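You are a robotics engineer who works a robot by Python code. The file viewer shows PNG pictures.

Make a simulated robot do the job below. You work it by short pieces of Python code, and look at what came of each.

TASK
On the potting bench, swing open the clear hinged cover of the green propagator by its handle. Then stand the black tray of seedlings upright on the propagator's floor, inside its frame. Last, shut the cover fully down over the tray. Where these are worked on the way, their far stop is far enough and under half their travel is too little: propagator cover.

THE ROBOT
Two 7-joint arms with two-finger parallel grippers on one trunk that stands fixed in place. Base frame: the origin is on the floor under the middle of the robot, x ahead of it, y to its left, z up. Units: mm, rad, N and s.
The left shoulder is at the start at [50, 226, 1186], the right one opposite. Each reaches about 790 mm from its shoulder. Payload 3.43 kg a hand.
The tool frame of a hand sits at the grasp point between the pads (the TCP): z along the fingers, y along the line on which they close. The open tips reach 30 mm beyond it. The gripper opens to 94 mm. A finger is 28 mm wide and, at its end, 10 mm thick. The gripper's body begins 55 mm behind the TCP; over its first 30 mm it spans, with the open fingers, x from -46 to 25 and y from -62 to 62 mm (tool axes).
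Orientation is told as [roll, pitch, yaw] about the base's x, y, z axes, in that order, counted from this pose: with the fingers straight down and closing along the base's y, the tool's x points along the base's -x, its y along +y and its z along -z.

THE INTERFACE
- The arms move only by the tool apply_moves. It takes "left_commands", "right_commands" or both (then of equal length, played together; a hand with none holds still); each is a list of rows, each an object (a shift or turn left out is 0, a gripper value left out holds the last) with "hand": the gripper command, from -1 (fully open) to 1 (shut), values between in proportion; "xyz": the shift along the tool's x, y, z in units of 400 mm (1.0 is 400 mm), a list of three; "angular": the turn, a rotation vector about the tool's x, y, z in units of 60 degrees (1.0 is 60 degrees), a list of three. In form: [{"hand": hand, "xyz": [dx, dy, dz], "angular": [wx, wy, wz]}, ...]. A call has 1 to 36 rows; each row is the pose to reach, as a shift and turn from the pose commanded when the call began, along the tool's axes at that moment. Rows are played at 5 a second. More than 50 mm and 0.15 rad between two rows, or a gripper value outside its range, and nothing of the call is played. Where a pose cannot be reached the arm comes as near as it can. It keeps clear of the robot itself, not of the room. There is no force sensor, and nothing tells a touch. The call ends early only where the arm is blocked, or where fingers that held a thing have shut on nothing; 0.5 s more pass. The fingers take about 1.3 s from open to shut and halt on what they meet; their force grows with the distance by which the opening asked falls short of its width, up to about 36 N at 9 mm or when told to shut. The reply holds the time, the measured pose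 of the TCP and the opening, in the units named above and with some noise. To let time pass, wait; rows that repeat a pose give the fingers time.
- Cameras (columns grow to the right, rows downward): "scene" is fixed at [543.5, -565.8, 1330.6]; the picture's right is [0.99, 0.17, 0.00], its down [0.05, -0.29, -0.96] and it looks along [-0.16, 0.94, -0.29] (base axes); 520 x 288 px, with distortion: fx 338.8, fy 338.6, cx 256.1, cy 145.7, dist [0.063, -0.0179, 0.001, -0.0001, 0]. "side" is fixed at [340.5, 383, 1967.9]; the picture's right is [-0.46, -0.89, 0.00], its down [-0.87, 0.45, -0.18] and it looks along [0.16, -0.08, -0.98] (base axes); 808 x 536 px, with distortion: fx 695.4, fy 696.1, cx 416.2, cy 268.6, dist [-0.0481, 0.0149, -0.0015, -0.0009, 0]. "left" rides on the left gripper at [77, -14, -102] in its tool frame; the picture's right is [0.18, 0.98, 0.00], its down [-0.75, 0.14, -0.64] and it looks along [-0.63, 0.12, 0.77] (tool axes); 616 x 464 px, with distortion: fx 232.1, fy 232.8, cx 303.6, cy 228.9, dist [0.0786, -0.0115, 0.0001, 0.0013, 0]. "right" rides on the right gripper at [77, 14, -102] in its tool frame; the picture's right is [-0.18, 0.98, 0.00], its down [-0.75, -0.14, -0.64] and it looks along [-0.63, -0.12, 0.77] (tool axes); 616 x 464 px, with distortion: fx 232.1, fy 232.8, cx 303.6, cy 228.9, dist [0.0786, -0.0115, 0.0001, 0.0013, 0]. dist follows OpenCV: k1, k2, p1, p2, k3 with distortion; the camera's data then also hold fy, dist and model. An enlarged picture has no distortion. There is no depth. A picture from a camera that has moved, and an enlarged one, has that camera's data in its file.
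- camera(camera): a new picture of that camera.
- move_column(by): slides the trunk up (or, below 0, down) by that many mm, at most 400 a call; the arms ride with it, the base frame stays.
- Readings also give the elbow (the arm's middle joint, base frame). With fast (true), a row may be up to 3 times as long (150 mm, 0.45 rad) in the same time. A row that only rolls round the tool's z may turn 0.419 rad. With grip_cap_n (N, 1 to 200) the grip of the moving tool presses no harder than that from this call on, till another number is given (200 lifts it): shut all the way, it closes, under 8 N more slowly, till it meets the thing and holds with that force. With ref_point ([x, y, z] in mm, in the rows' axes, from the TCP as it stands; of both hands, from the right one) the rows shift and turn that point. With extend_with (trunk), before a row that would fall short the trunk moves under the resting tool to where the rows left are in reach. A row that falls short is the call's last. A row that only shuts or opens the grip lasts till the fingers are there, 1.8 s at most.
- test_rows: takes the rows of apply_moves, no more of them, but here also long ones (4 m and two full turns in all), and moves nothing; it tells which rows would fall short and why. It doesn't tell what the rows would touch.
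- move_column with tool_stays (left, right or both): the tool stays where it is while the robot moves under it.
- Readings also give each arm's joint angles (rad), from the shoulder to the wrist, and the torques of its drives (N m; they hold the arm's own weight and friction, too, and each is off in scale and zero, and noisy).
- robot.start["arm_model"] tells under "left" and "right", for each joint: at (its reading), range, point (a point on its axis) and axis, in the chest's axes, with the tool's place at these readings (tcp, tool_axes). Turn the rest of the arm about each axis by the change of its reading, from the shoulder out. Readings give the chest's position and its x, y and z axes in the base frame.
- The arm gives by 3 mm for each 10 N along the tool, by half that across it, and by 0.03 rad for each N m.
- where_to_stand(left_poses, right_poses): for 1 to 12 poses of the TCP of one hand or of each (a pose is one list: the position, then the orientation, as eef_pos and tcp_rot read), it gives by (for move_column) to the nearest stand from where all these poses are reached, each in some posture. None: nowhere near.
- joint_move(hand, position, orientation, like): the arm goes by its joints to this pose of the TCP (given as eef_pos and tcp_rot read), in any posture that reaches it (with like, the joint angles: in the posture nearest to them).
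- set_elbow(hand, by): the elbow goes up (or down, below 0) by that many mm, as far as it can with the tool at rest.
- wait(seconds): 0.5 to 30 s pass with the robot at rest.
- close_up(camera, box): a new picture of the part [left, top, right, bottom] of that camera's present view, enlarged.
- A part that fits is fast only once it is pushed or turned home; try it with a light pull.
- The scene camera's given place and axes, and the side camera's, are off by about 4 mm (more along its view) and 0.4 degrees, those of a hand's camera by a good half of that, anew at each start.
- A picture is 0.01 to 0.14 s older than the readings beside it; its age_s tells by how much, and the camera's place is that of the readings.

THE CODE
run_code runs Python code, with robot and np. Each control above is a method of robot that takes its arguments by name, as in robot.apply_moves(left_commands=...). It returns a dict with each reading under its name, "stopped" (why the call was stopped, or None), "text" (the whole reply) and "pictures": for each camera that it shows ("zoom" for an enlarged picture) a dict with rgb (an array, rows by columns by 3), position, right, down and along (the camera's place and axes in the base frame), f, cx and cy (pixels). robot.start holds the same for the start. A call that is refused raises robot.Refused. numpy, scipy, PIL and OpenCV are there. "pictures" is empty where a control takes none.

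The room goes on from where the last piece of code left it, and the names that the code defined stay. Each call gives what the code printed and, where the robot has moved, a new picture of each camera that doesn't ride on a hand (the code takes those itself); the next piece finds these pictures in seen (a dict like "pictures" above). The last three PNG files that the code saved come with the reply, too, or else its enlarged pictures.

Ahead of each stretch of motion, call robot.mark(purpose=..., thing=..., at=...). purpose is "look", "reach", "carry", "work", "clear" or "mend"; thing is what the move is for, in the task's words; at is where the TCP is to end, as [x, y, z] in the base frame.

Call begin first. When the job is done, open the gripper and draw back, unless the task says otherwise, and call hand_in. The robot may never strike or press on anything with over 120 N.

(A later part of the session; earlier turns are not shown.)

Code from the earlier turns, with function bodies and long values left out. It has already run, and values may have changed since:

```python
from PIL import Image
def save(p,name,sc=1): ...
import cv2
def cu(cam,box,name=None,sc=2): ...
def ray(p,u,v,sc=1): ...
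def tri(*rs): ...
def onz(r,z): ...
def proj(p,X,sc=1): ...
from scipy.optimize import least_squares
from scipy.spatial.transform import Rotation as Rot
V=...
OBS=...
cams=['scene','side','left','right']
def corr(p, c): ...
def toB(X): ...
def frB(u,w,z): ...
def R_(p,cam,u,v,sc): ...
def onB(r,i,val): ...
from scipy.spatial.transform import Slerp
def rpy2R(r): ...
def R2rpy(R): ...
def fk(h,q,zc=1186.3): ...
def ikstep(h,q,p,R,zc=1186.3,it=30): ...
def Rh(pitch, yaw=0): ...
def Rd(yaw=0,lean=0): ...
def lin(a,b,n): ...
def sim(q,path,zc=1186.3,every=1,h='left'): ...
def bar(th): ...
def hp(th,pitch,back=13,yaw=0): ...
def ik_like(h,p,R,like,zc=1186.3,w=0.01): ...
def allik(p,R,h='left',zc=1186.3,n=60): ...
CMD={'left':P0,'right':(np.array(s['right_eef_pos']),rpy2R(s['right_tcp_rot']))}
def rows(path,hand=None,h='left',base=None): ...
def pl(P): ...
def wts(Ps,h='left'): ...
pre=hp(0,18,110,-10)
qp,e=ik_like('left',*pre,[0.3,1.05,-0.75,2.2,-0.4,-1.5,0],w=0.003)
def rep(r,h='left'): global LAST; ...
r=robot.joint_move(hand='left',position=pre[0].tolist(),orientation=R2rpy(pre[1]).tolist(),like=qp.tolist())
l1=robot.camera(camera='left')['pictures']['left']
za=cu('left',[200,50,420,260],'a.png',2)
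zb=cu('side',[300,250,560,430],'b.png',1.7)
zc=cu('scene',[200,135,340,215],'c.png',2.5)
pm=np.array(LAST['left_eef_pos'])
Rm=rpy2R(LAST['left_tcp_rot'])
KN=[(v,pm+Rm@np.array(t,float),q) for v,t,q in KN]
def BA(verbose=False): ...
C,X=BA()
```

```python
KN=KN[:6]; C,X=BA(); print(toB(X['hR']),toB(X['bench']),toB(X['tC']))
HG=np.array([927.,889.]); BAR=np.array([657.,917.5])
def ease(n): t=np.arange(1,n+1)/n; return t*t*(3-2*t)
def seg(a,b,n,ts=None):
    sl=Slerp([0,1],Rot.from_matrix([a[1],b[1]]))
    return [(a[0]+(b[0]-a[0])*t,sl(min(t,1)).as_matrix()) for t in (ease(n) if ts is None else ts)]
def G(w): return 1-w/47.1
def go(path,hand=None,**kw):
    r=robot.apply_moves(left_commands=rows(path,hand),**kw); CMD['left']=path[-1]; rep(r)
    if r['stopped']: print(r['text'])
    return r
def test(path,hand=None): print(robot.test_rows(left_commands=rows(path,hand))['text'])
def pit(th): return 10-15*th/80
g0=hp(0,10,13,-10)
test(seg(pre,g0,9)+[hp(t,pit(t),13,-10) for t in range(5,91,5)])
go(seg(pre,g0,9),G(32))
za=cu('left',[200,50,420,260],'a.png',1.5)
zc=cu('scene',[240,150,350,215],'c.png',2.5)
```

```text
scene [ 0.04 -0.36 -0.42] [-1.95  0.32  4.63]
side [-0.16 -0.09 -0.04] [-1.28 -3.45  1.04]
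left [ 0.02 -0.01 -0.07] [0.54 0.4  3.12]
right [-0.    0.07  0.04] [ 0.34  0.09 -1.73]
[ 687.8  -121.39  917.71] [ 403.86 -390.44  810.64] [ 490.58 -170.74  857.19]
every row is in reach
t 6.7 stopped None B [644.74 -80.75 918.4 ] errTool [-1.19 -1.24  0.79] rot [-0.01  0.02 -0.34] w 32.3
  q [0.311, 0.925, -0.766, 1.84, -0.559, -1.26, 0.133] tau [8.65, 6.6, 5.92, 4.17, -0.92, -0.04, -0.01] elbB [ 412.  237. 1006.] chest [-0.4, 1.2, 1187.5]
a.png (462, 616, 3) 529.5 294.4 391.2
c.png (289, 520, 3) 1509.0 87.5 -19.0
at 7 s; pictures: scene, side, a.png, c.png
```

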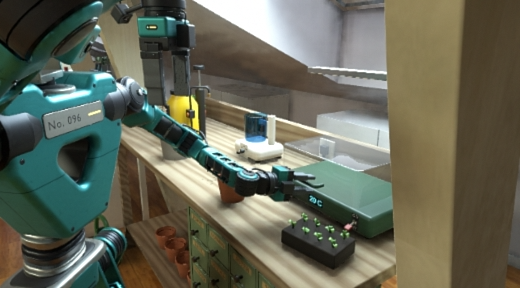

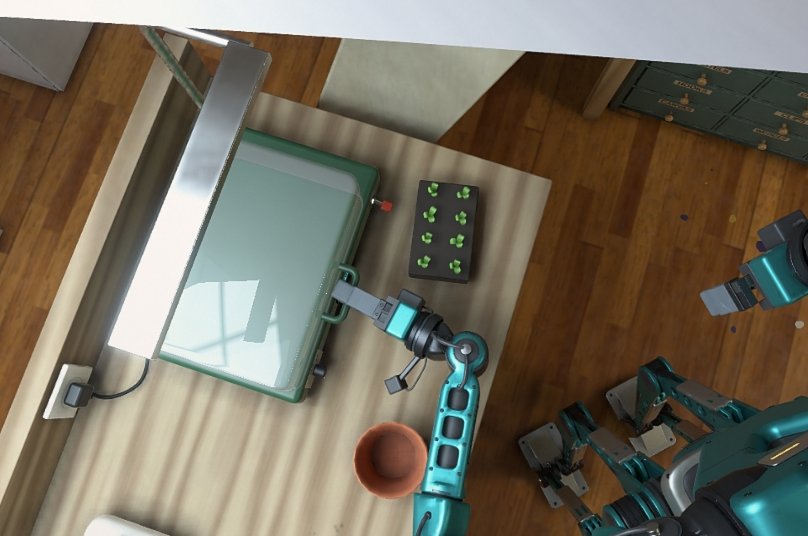

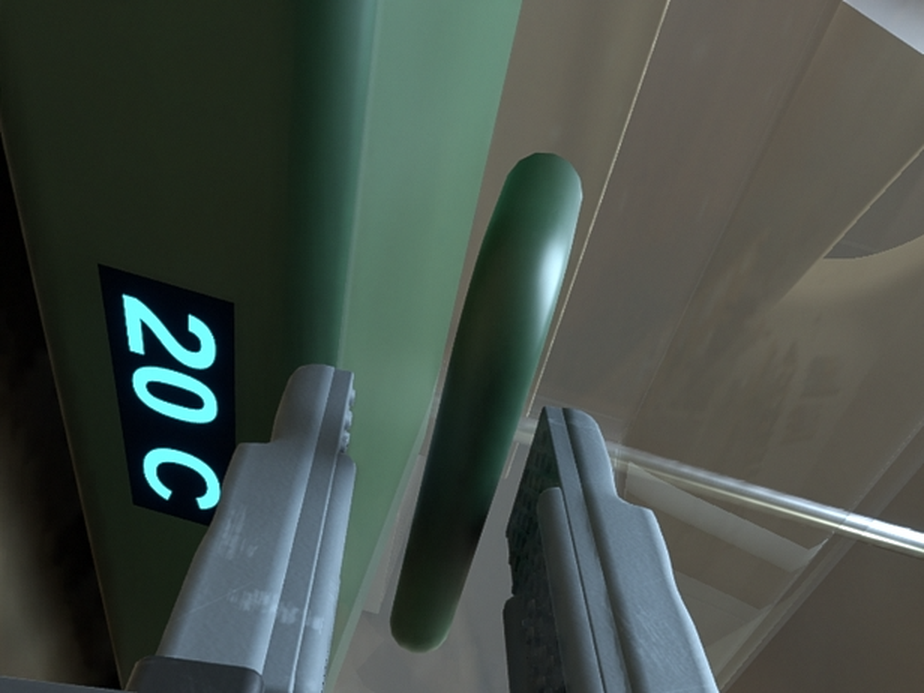

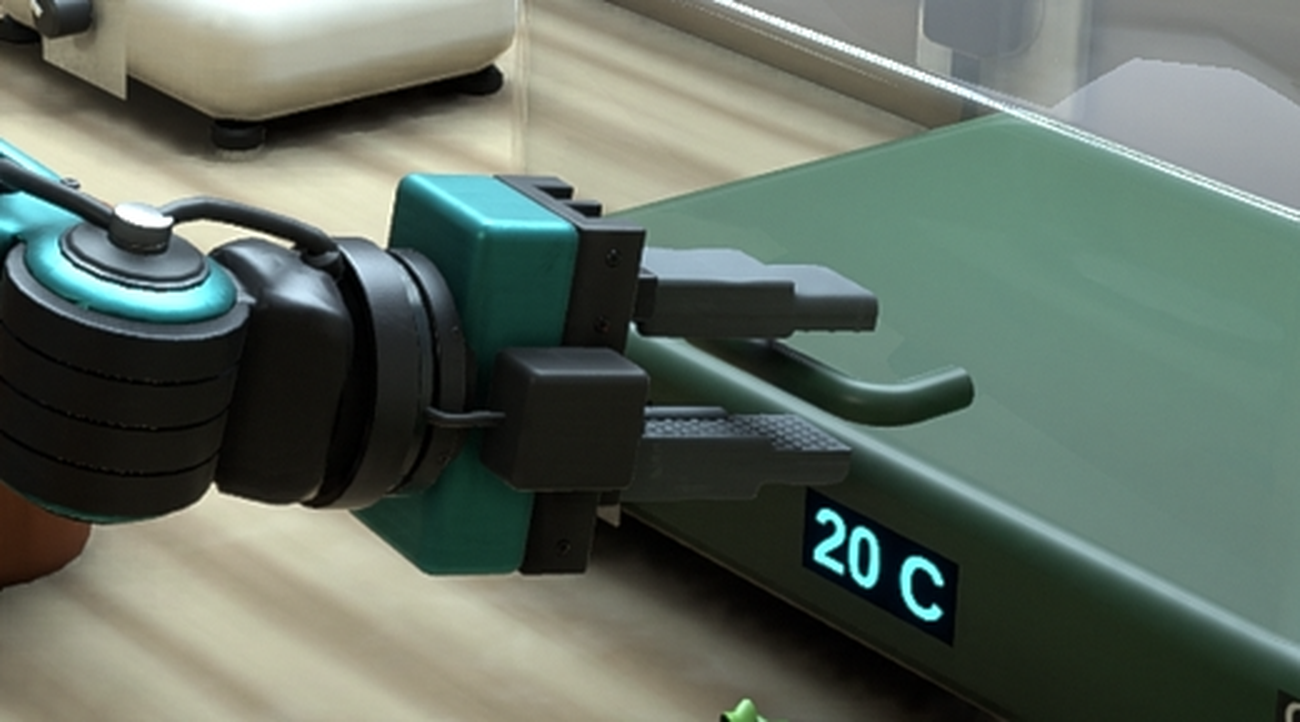

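```python
robot.mark(purpose='work',thing='propagator cover',at=hp(80,pit(80),13,-10)[0].tolist())
path=[hp(0.3,10,13,-10)]+[hp(t,pit(t),13,-10) for t in 0.3+29.7*ease(11)]
go(path,1.0,grip_cap_n=15)
za30=cu('left',[200,50,420,260],'a.png',1.5)
zb30=cu('side',[100,100,500,410],'b.png',1.8)
zc30=cu('scene',[250,90,420,215],'c.png',2.5)
```

```text
t 9.5 stopped None B [ 693.67  -79.05 1049.3 ] errTool [ 0.22 -0.43 -1.01] rot [ 0.38 -0.36  0.21] w 11.7
  q [0.489, 1.04, -0.635, 1.916, -0.349, -1.227, -0.106] tau [10.59, 8.15, 8.11, 0.97, -1.47, -1.04, 0.09] elbB [ 440.  243. 1048.] chest [-0.3, 0.7, 1187.5]
a.png (462, 616, 3) 529.5 294.4 391.2
b.png (539, 808, 3) 1196.8 606.5 292.3
c.png (289, 520, 3) 784.2 79.8 128.8
at 10 s; pictures: scene, side, a.png, b.png, c.png
```

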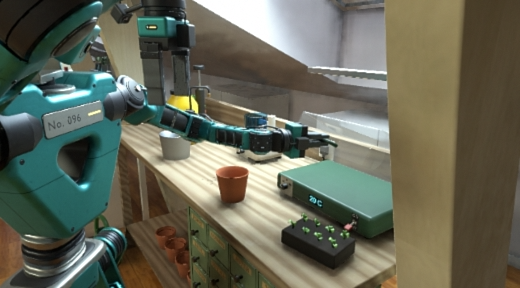

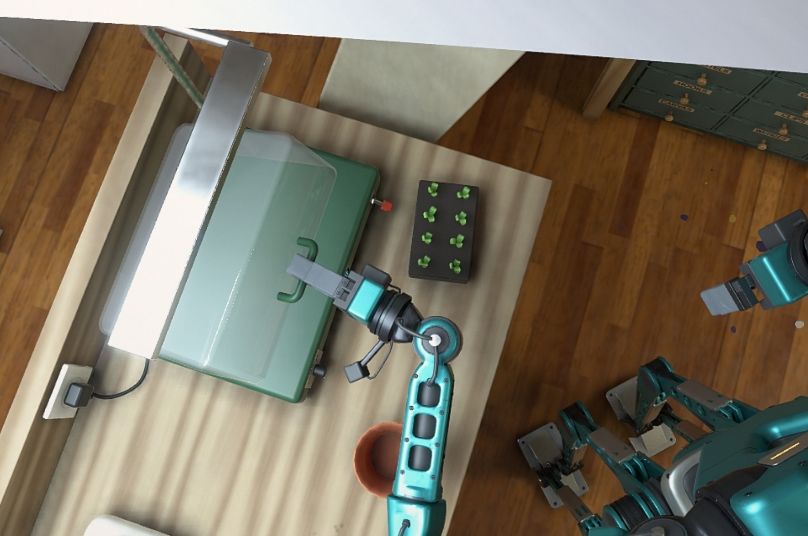

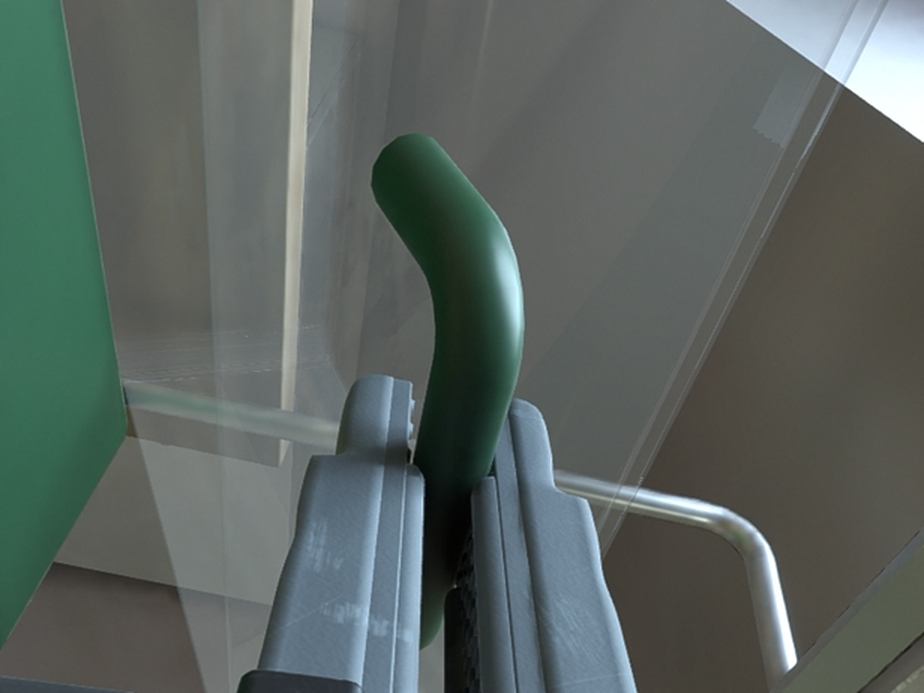

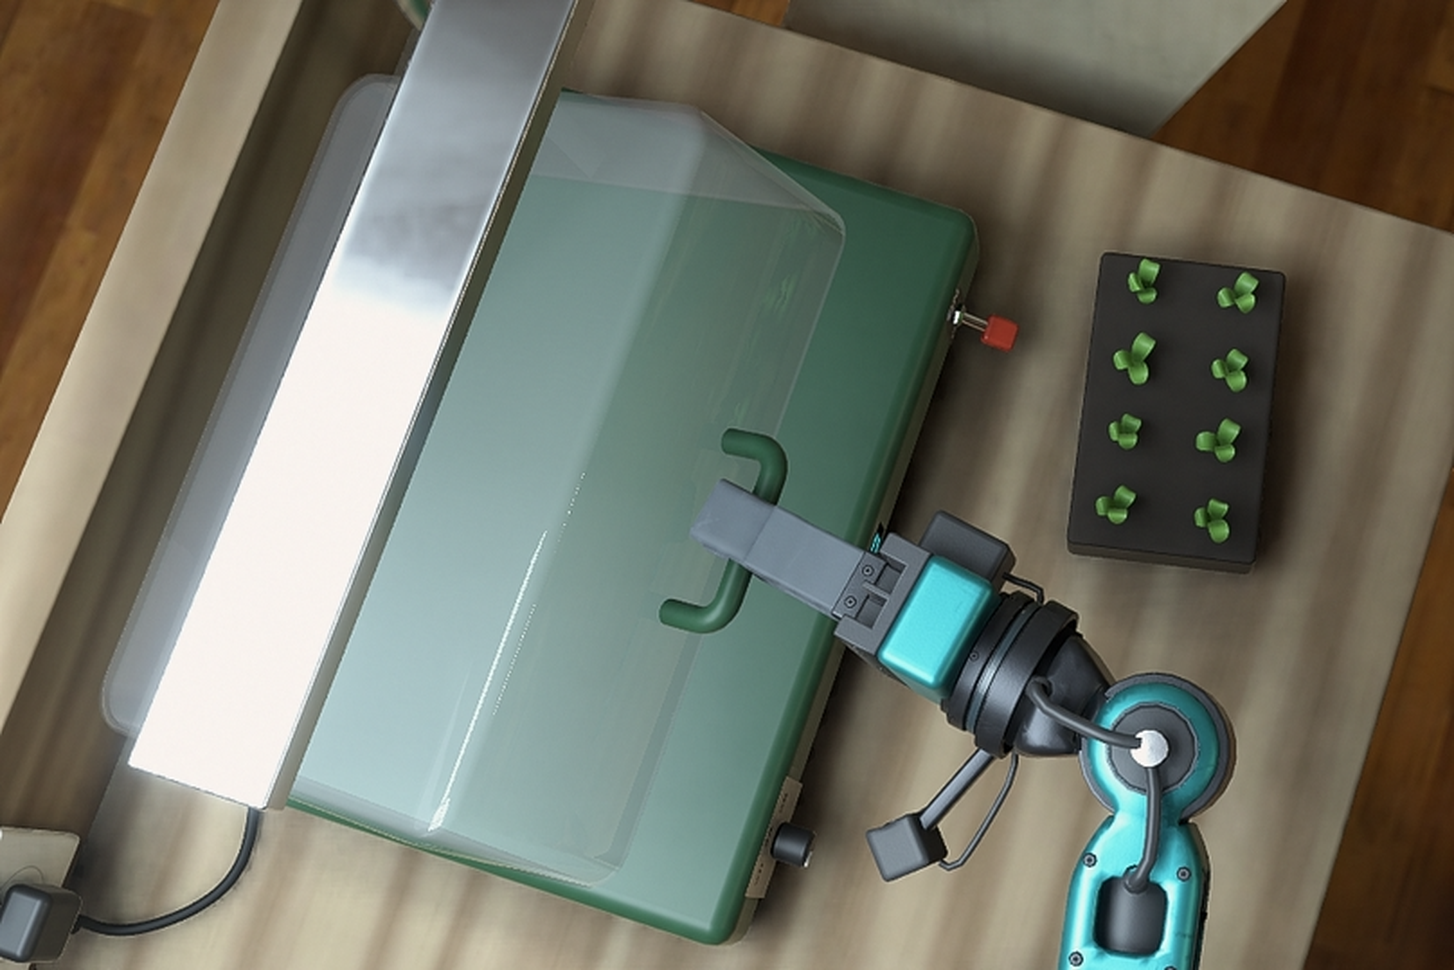

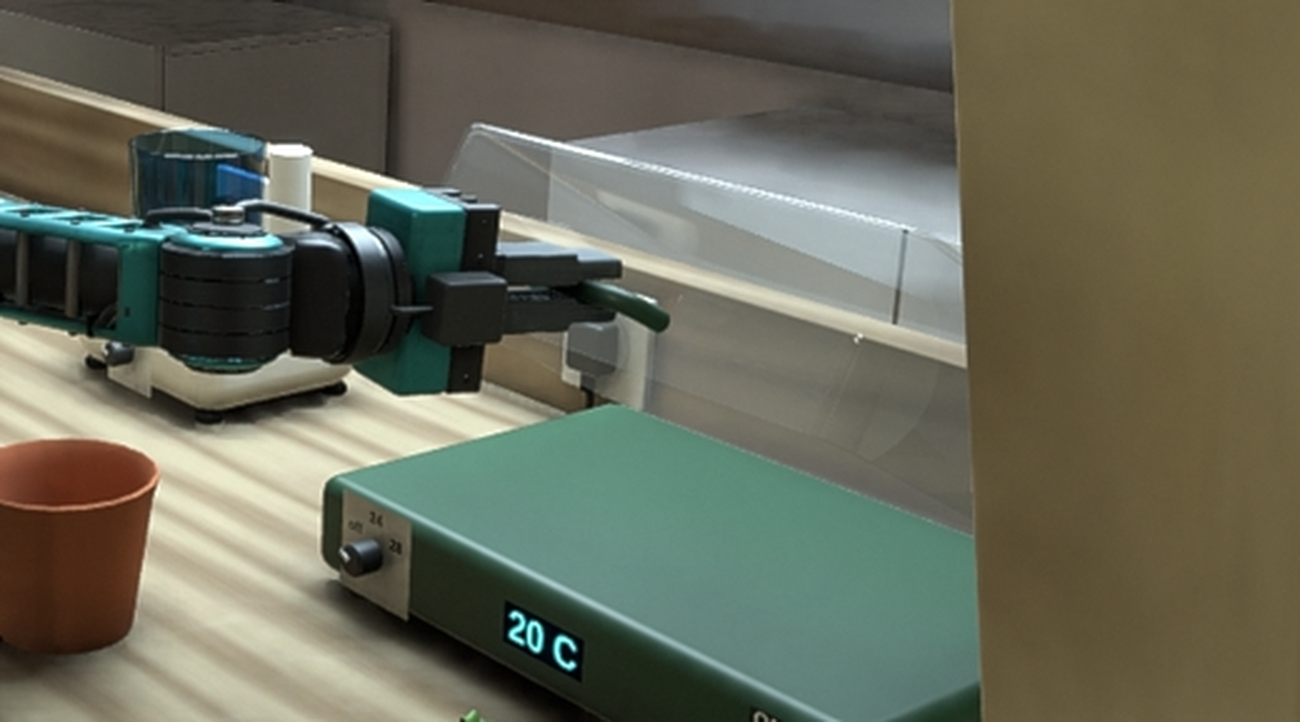

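```python
def cov(u,w,z,th):
    t=np.radians(th); d=np.array([u,z])-HG
    return frB(HG[0]+d[0]*np.cos(t)+d[1]*np.sin(t),w,HG[1]-d[0]*np.sin(t)+d[1]*np.cos(t))
def covlines(th):
    L=[[cov(u,w,917.5,th) for u,w in [(687.3,-121.5),(657,-121.5),(657,-41.4),(687.3,-41.4)]]]
    for z in (890,1002): L.append([cov(u,w,z,th) for u,w in [(687,-246),(927,-246),(927,83),(687,83),(687,-246)]])
    return L
def over(p,cam,L,name,sc):
    im=cv2.resize(np.array(p['rgb']).astype(np.uint8),None,fx=sc,fy=sc,interpolation=cv2.INTER_CUBIC)
    pc=corr(p,C[cam])
    for l in L:
        uv=proj(pc,np.array(l),sc); cv2.polylines(im,[np.round(uv*16).astype(np.int32)],False,(255,0,0),1,cv2.LINE_AA,4)
    Image.fromarray(im).save(name)
over(zb30,'side',covlines(29.8),'b.png',1.8); over(zc30,'scene',covlines(29.8),'c.png',2.5); over(za30,'left',covlines(29.8)[:1],'a.png',1.5)
print(toB(tri(R_(zb30,'side',728,441,1.8),R_(zc30,'scene',660,320,2.5))[0]),toB(cov(687.3,-121.5,917.5,29.8)))
print(toB(tri(R_(zb30,'side',666,612,1.8),R_(za30,'left',407,171,1.5))[0]),toB(cov(687.3,-41.4,917.5,29.8)))
```

```text
[ 732.11 -120.88 1034.36] [ 733.16 -121.5  1032.86]
[ 732.96  -40.89 1032.5 ] [ 733.16  -41.4  1032.86]
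at 10 s; pictures: b.png, c.png, a.png
```

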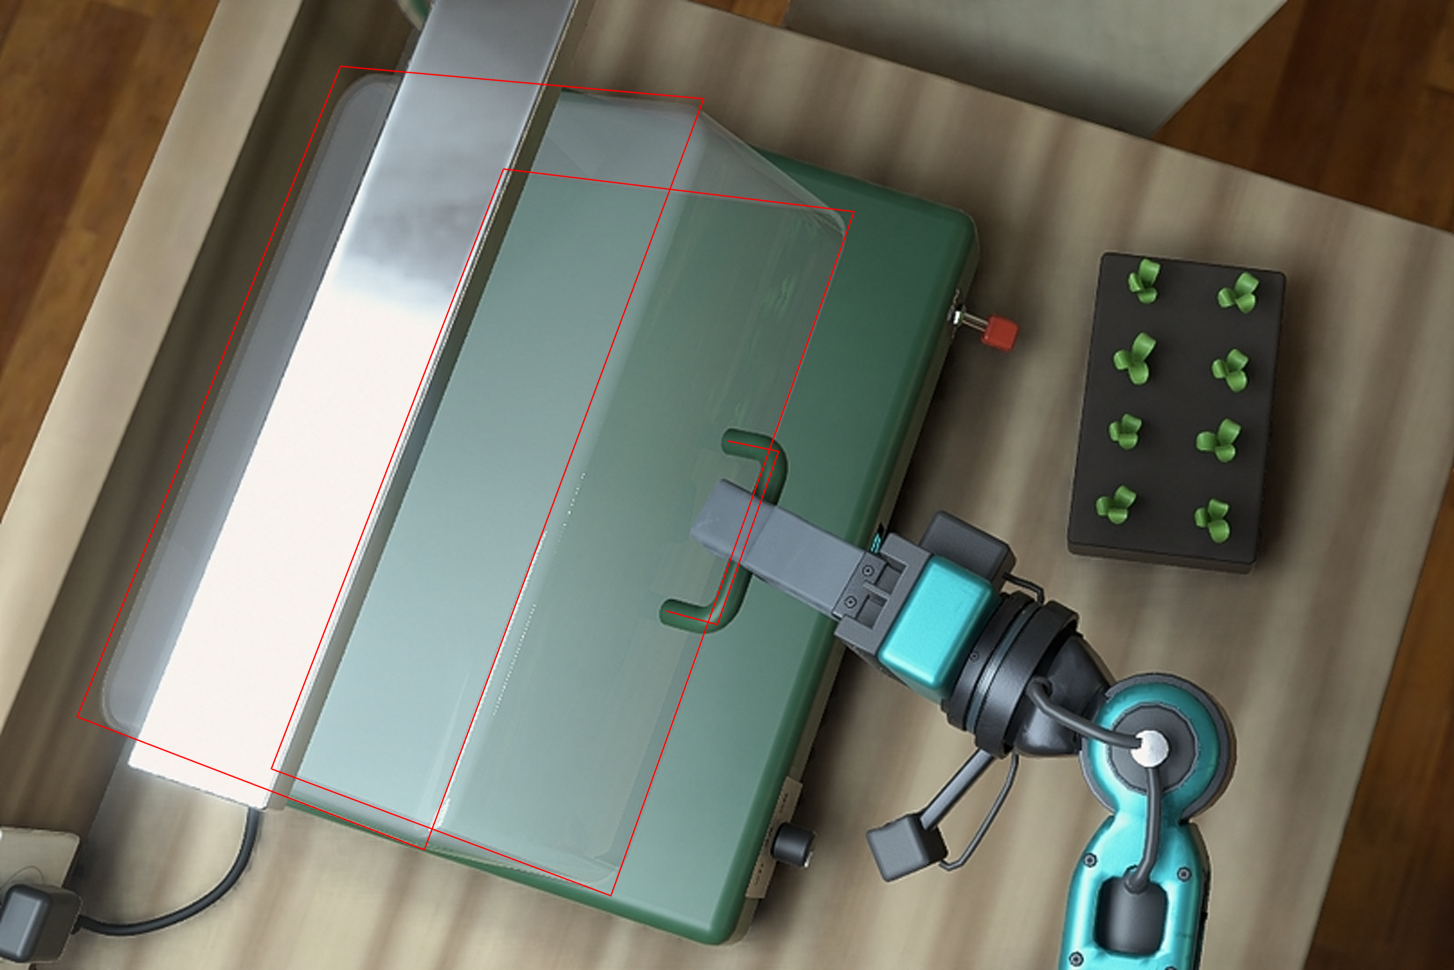

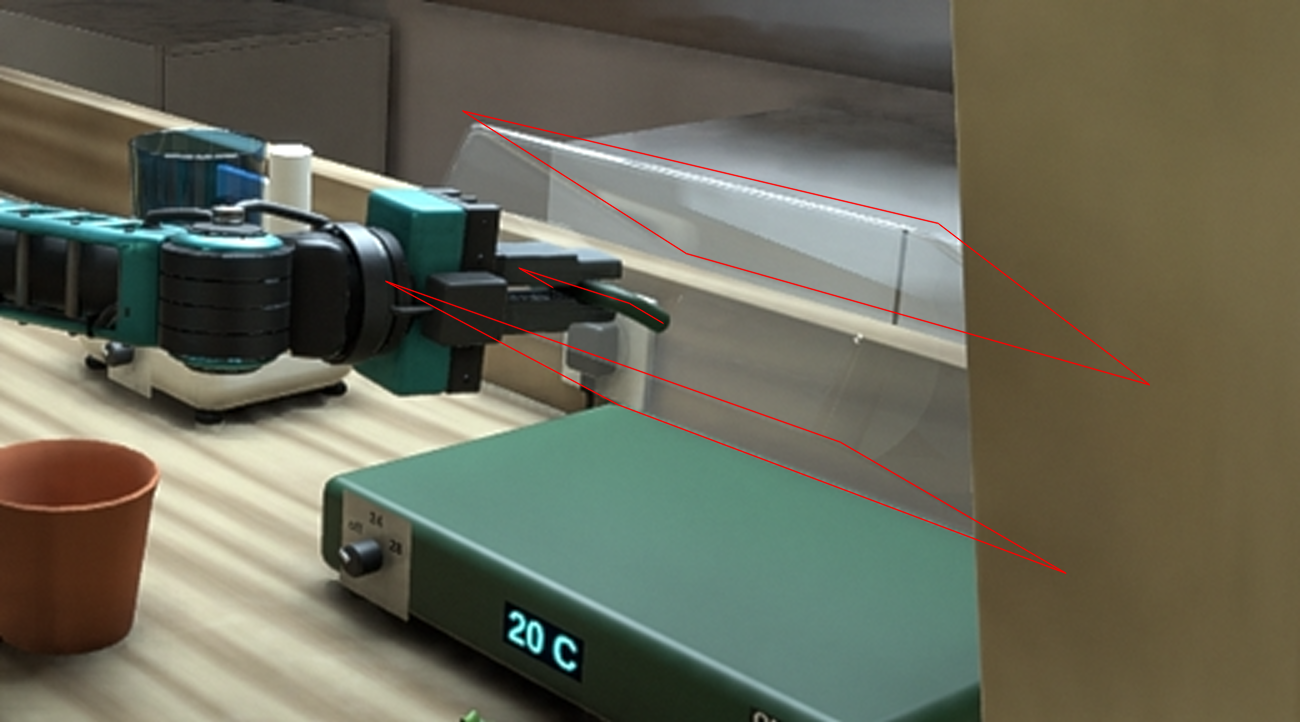

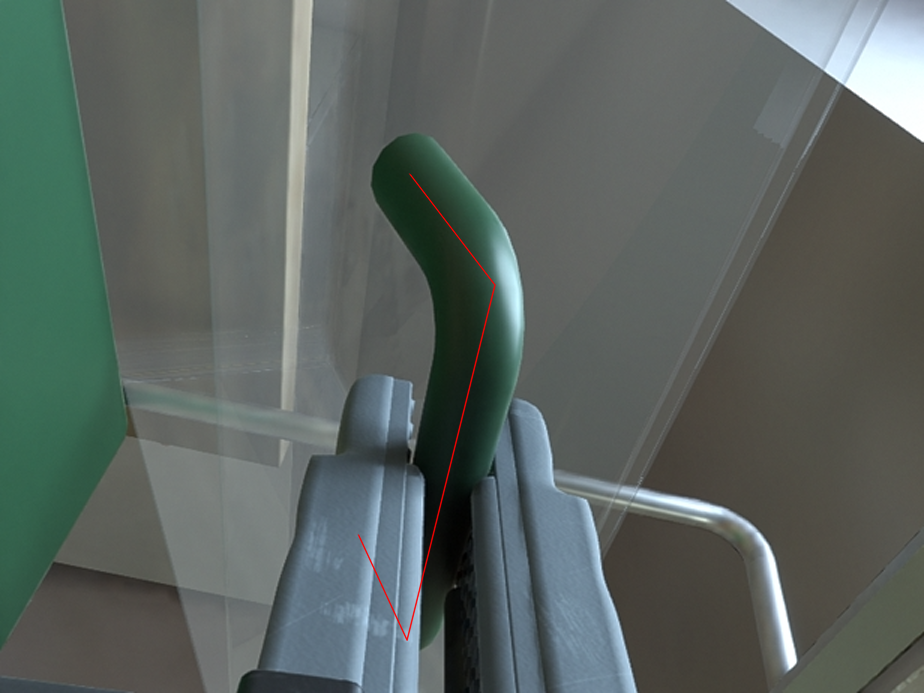

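```python
def pit(th): return float(np.interp(th,[0,30,60,80,90],[10,4.375,0,-2,-2]))
path=[hp(t,pit(t),13,-10) for t in 30+32*ease(11)]
go(path,1.0)
def look(th):
    global za_,zb_,zc_
    za_=cu('left',[200,50,420,260]); zb_=cu('side',[20,60,460,410]); zc_=cu('scene',[270,60,410,170])
    over(zb_,'side',covlines(th),'b.png',1.5); over(zc_,'scene',covlines(th),'c.png',2.2); over(za_,'left',covlines(th)[:1],'a.png',1.5)
look(62)
```

```text
t 12.0 stopped None B [ 809.92  -80.61 1142.5 ] errTool [-1.61  1.78 -2.43] rot [ 0.58 -0.4   0.54] w 11.7
  q [0.836, 0.986, -0.63, 1.508, -0.204, -0.913, -0.332] tau [11.36, 5.63, 6.24, 1.07, -0.55, -0.19, 0.3] elbB [ 472.  197. 1079.] chest [-0.6, -0.4, 1186.0]
None (462, 616, 3) 529.5 294.4 391.2
None (539, 808, 3) 1054.6 644.8 320.3
None (289, 520, 3) 892.2 41.5 224.9
at 12 s; pictures: scene, side, b.png, c.png, a.png
```

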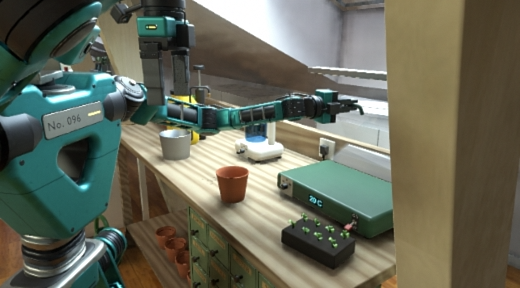

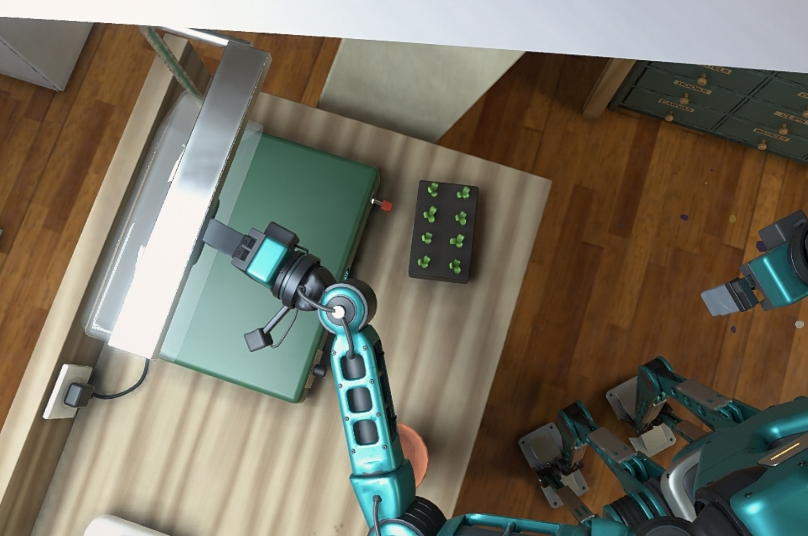

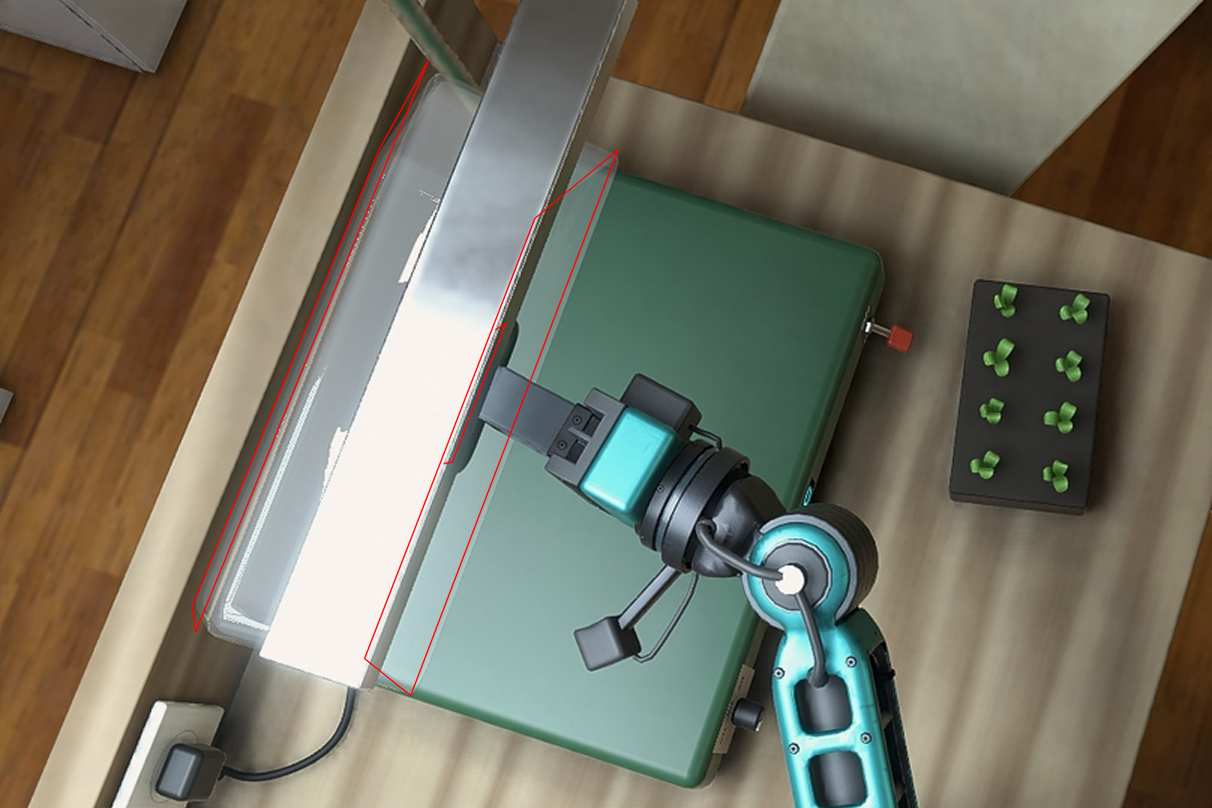

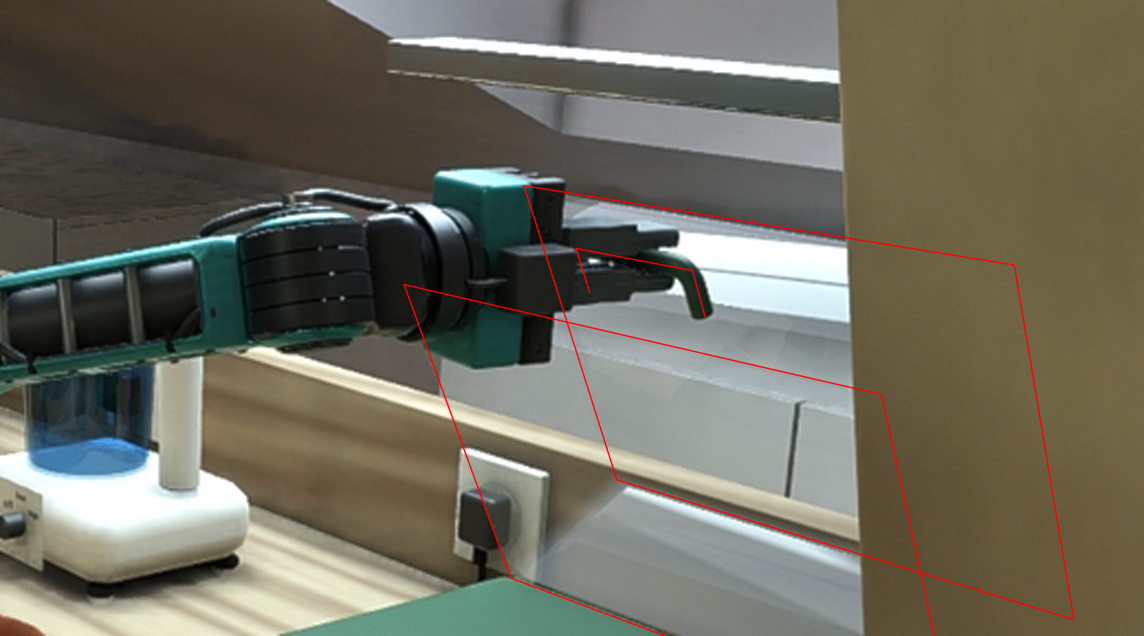

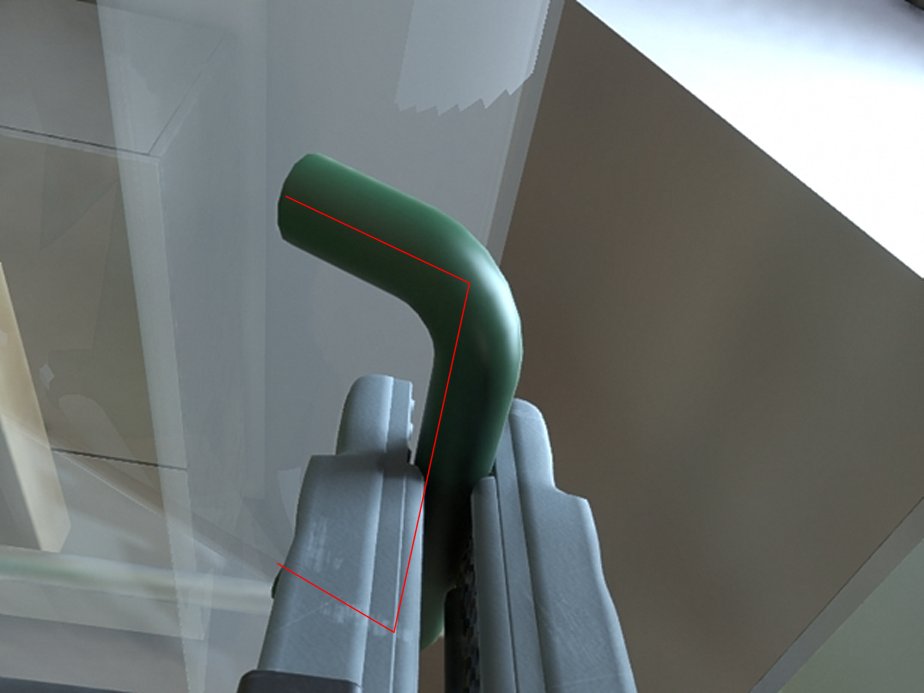

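```python
r62=onB(R_(za_,'left',302,196,1.5),1,-41.2); r30=onB(R_(za30,'left',408,171,1.5),1,-41.2); r00=onB(R_(za,'left',544,190,1.5),1,-41.2)
print(r00,r30,r62,toB(cov(687.3,-41.4,917.5,62)))
print('bar side',onB(R_(zb_,'side',514,350,1.5),2,1142.6),onB(R_(zb_,'side',476,447,1.5),2,1142.6),toB(bar(62)))
print('root scene',onB(R_(zc_,'scene',702,314,2.2),1,-121.4))
for H in [(927,889),(930,889),(930,891),(932,889),(927,892),(931,892)]:
    H=np.array(H); print(H,[round(np.linalg.norm(q[[0,2]]-H),1) for q in (r00,r30,r62)], np.linalg.norm(np.array([657,918])-H).round(1),np.linalg.norm(np.array([819,1142.6])-H).round(1))
```

```text
[691.02 -41.2  919.96] [ 733.43  -41.2  1032.6 ] [ 840.07  -41.2  1116.34] [ 839.63  -41.4  1114.02]
bar side [ 814.88 -108.61 1142.6 ] [ 815.29  -52.55 1142.6 ] [ 825.41  -81.7  1140.78]
root scene [ 837.24 -121.4  1115.92]
[927 889] [np.float64(238.0), np.float64(241.0), np.float64(243.4)] 271.6 275.6
[930 889] [np.float64(241.0), np.float64(243.4), np.float64(244.5)] 274.5 276.8
[930 891] [np.float64(240.7), np.float64(242.3), np.float64(242.6)] 274.3 275.0
[932 889] [np.float64(243.0), np.float64(245.1), np.float64(245.2)] 276.5 277.6
[927 892] [np.float64(237.6), np.float64(239.2), np.float64(240.6)] 271.2 272.9
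[931 892] [np.float64(241.6), np.float64(242.5), np.float64(242.1)] 275.2 274.5
at 12 s; pictures: none, as the robot has not moved
```

```python
HG=np.array([930.,891.])
def errT(r): return CMD['left'][1].T@(np.array(r['left_eef_pos'])-CMD['left'][0])
TH=61.6
def swing(t1,n):
    global TH
    r=go([hp(t,pit(t),11,-10) for t in TH+(t1-TH)*ease(n)],1.0); TH=t1; return r
r=swing(69,5)
look(TH)
print(onB(R_(zc_,'scene',702,314,2.2),1,-121.4))
```

```text
t 13.5 stopped None B [ 840.11  -81.53 1152.9 ] errTool [-2.75 -2.2  -5.6 ] rot [ 0.87 -0.18  0.59] w 11.7
  q [0.925, 0.932, -0.642, 1.346, -0.204, -0.82, -0.379] tau [17.59, 7.35, 9.45, 1.6, -1.51, 1.21, 0.23] elbB [ 479.  176. 1085.] chest [0.0, -0.1, 1186.4]
None (462, 616, 3) 529.5 294.4 391.2
None (539, 808, 3) 1054.6 644.8 320.3
None (289, 520, 3) 892.2 41.5 224.9
[ 837.24 -121.4  1115.92]
at 13 s; pictures: scene, side, b.png, c.png, a.png
```

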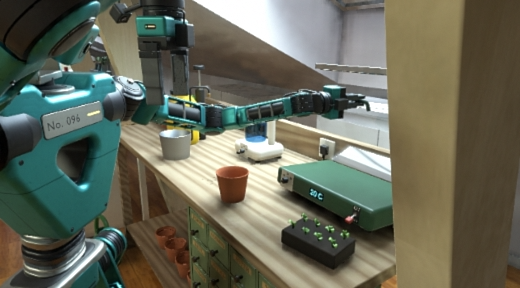

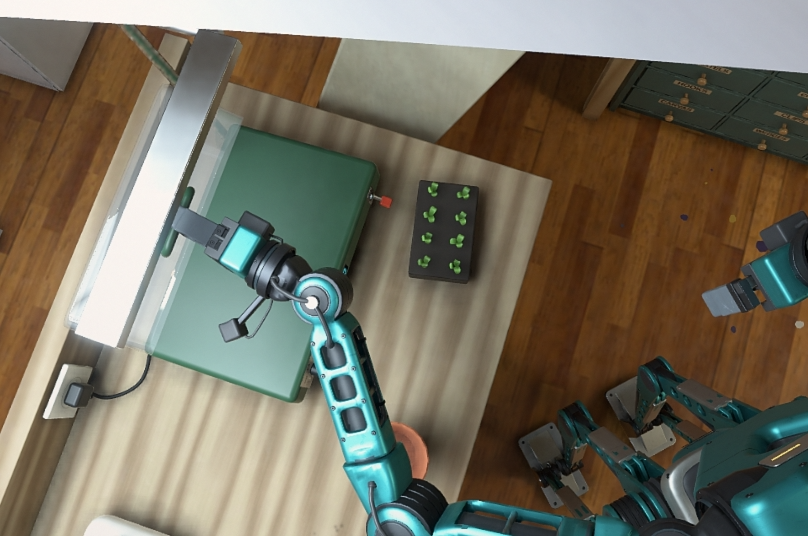

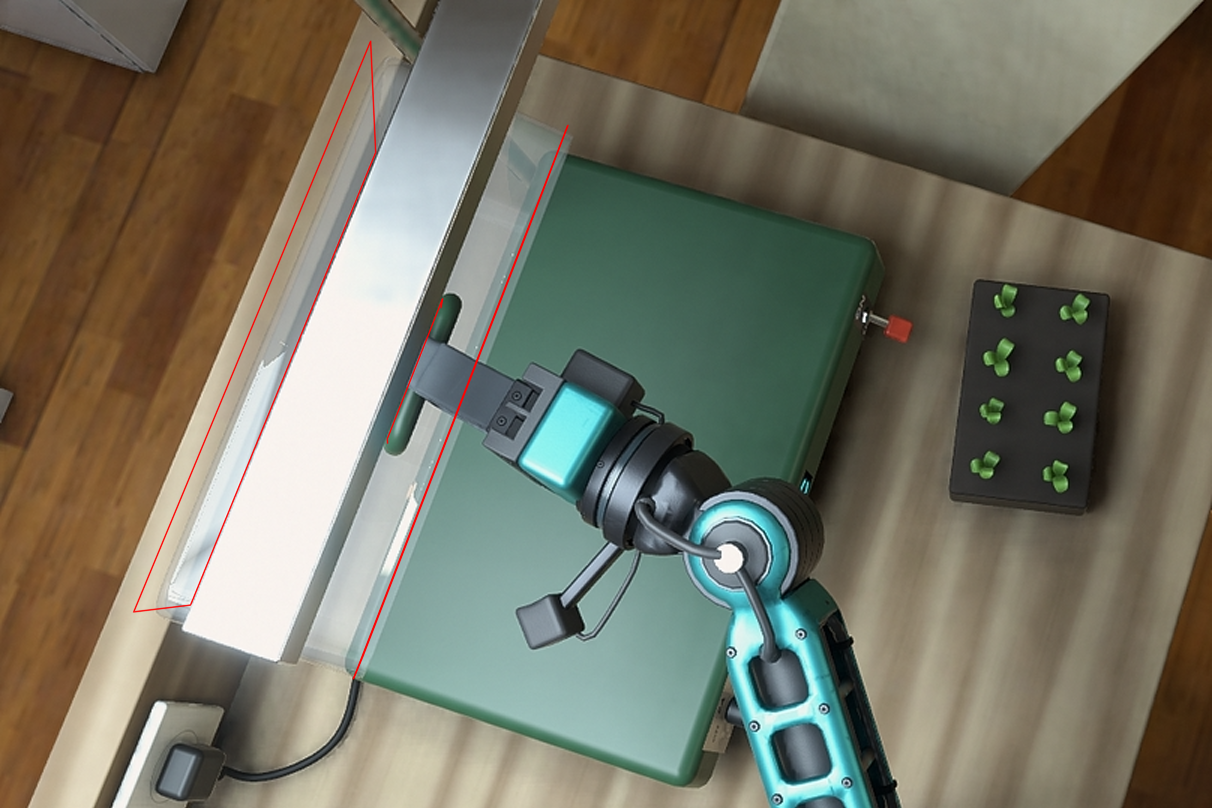

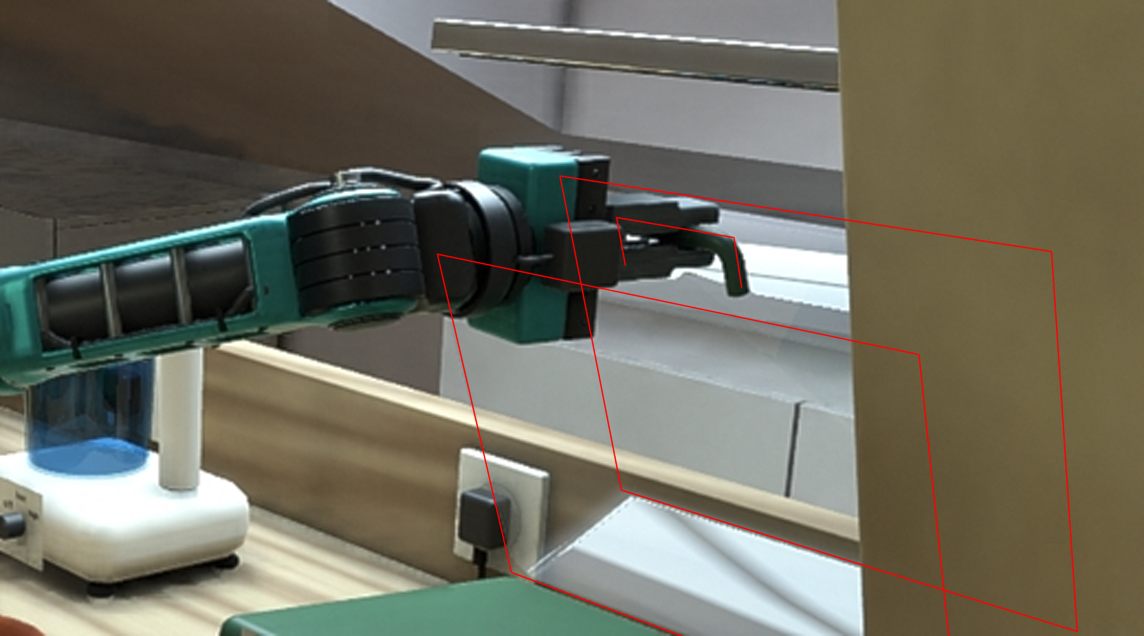

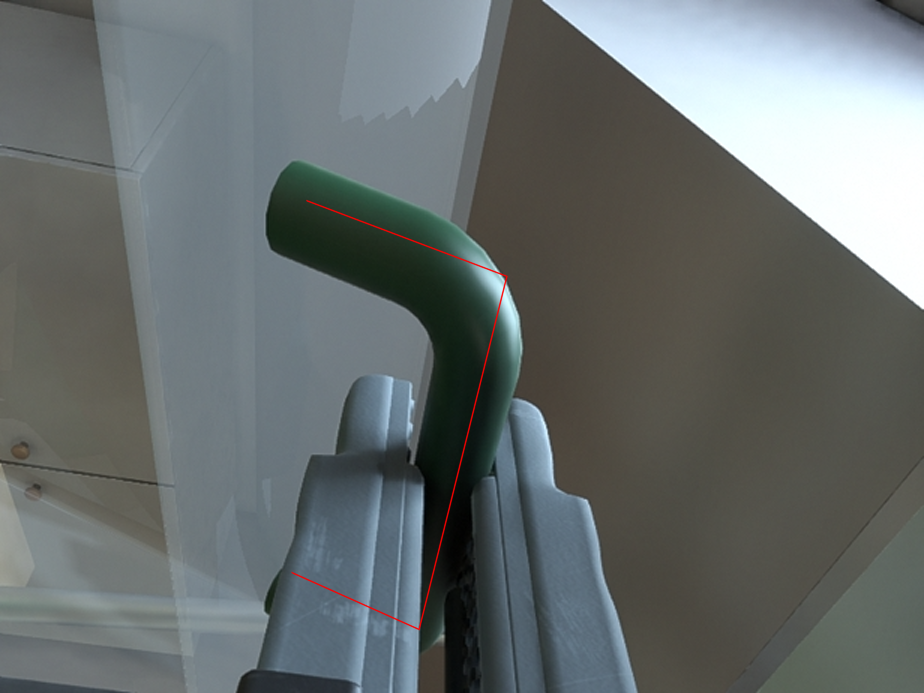

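```python
Lp=toB(tri(R_(zb_,'side',281,661,1.5),R_(zc_,'scene',434,21,2.2))[0]); L0=toB(X['lampF']); print(Lp,L0)
al=np.degrees(np.arctan2(Lp[0]-915,Lp[2]-815)-np.arctan2(L0[0]-915,L0[2]-815)); print('tilt',al)
robot.mark(purpose='mend',thing='propagator cover',at=hp(61.9,pit(61.9),11,-10)[0].tolist())
r=swing(61.9,7)
look(TH)
```

```text
[ 821.68   76.23 1257.56] [ 788.12   77.73 1247.67]
tilt 4.43593704149462
t 15.1 stopped None B [ 811.9   -80.04 1146.2 ] errTool [-0.61  1.94 -1.98] rot [-0.11  0.34  0.54] w 11.7
  q [0.84, 0.969, -0.623, 1.494, -0.23, -0.922, -0.332] tau [12.95, 6.55, 7.58, 1.57, -0.59, 0.48, 0.4] elbB [ 471.  193. 1077.] chest [-1.3, -0.3, 1186.3]
None (462, 616, 3) 529.5 294.4 391.2
None (539, 808, 3) 1054.6 644.8 320.3
None (289, 520, 3) 892.2 41.5 224.9
at 15 s; pictures: scene, side, b.png, c.png, a.png
```

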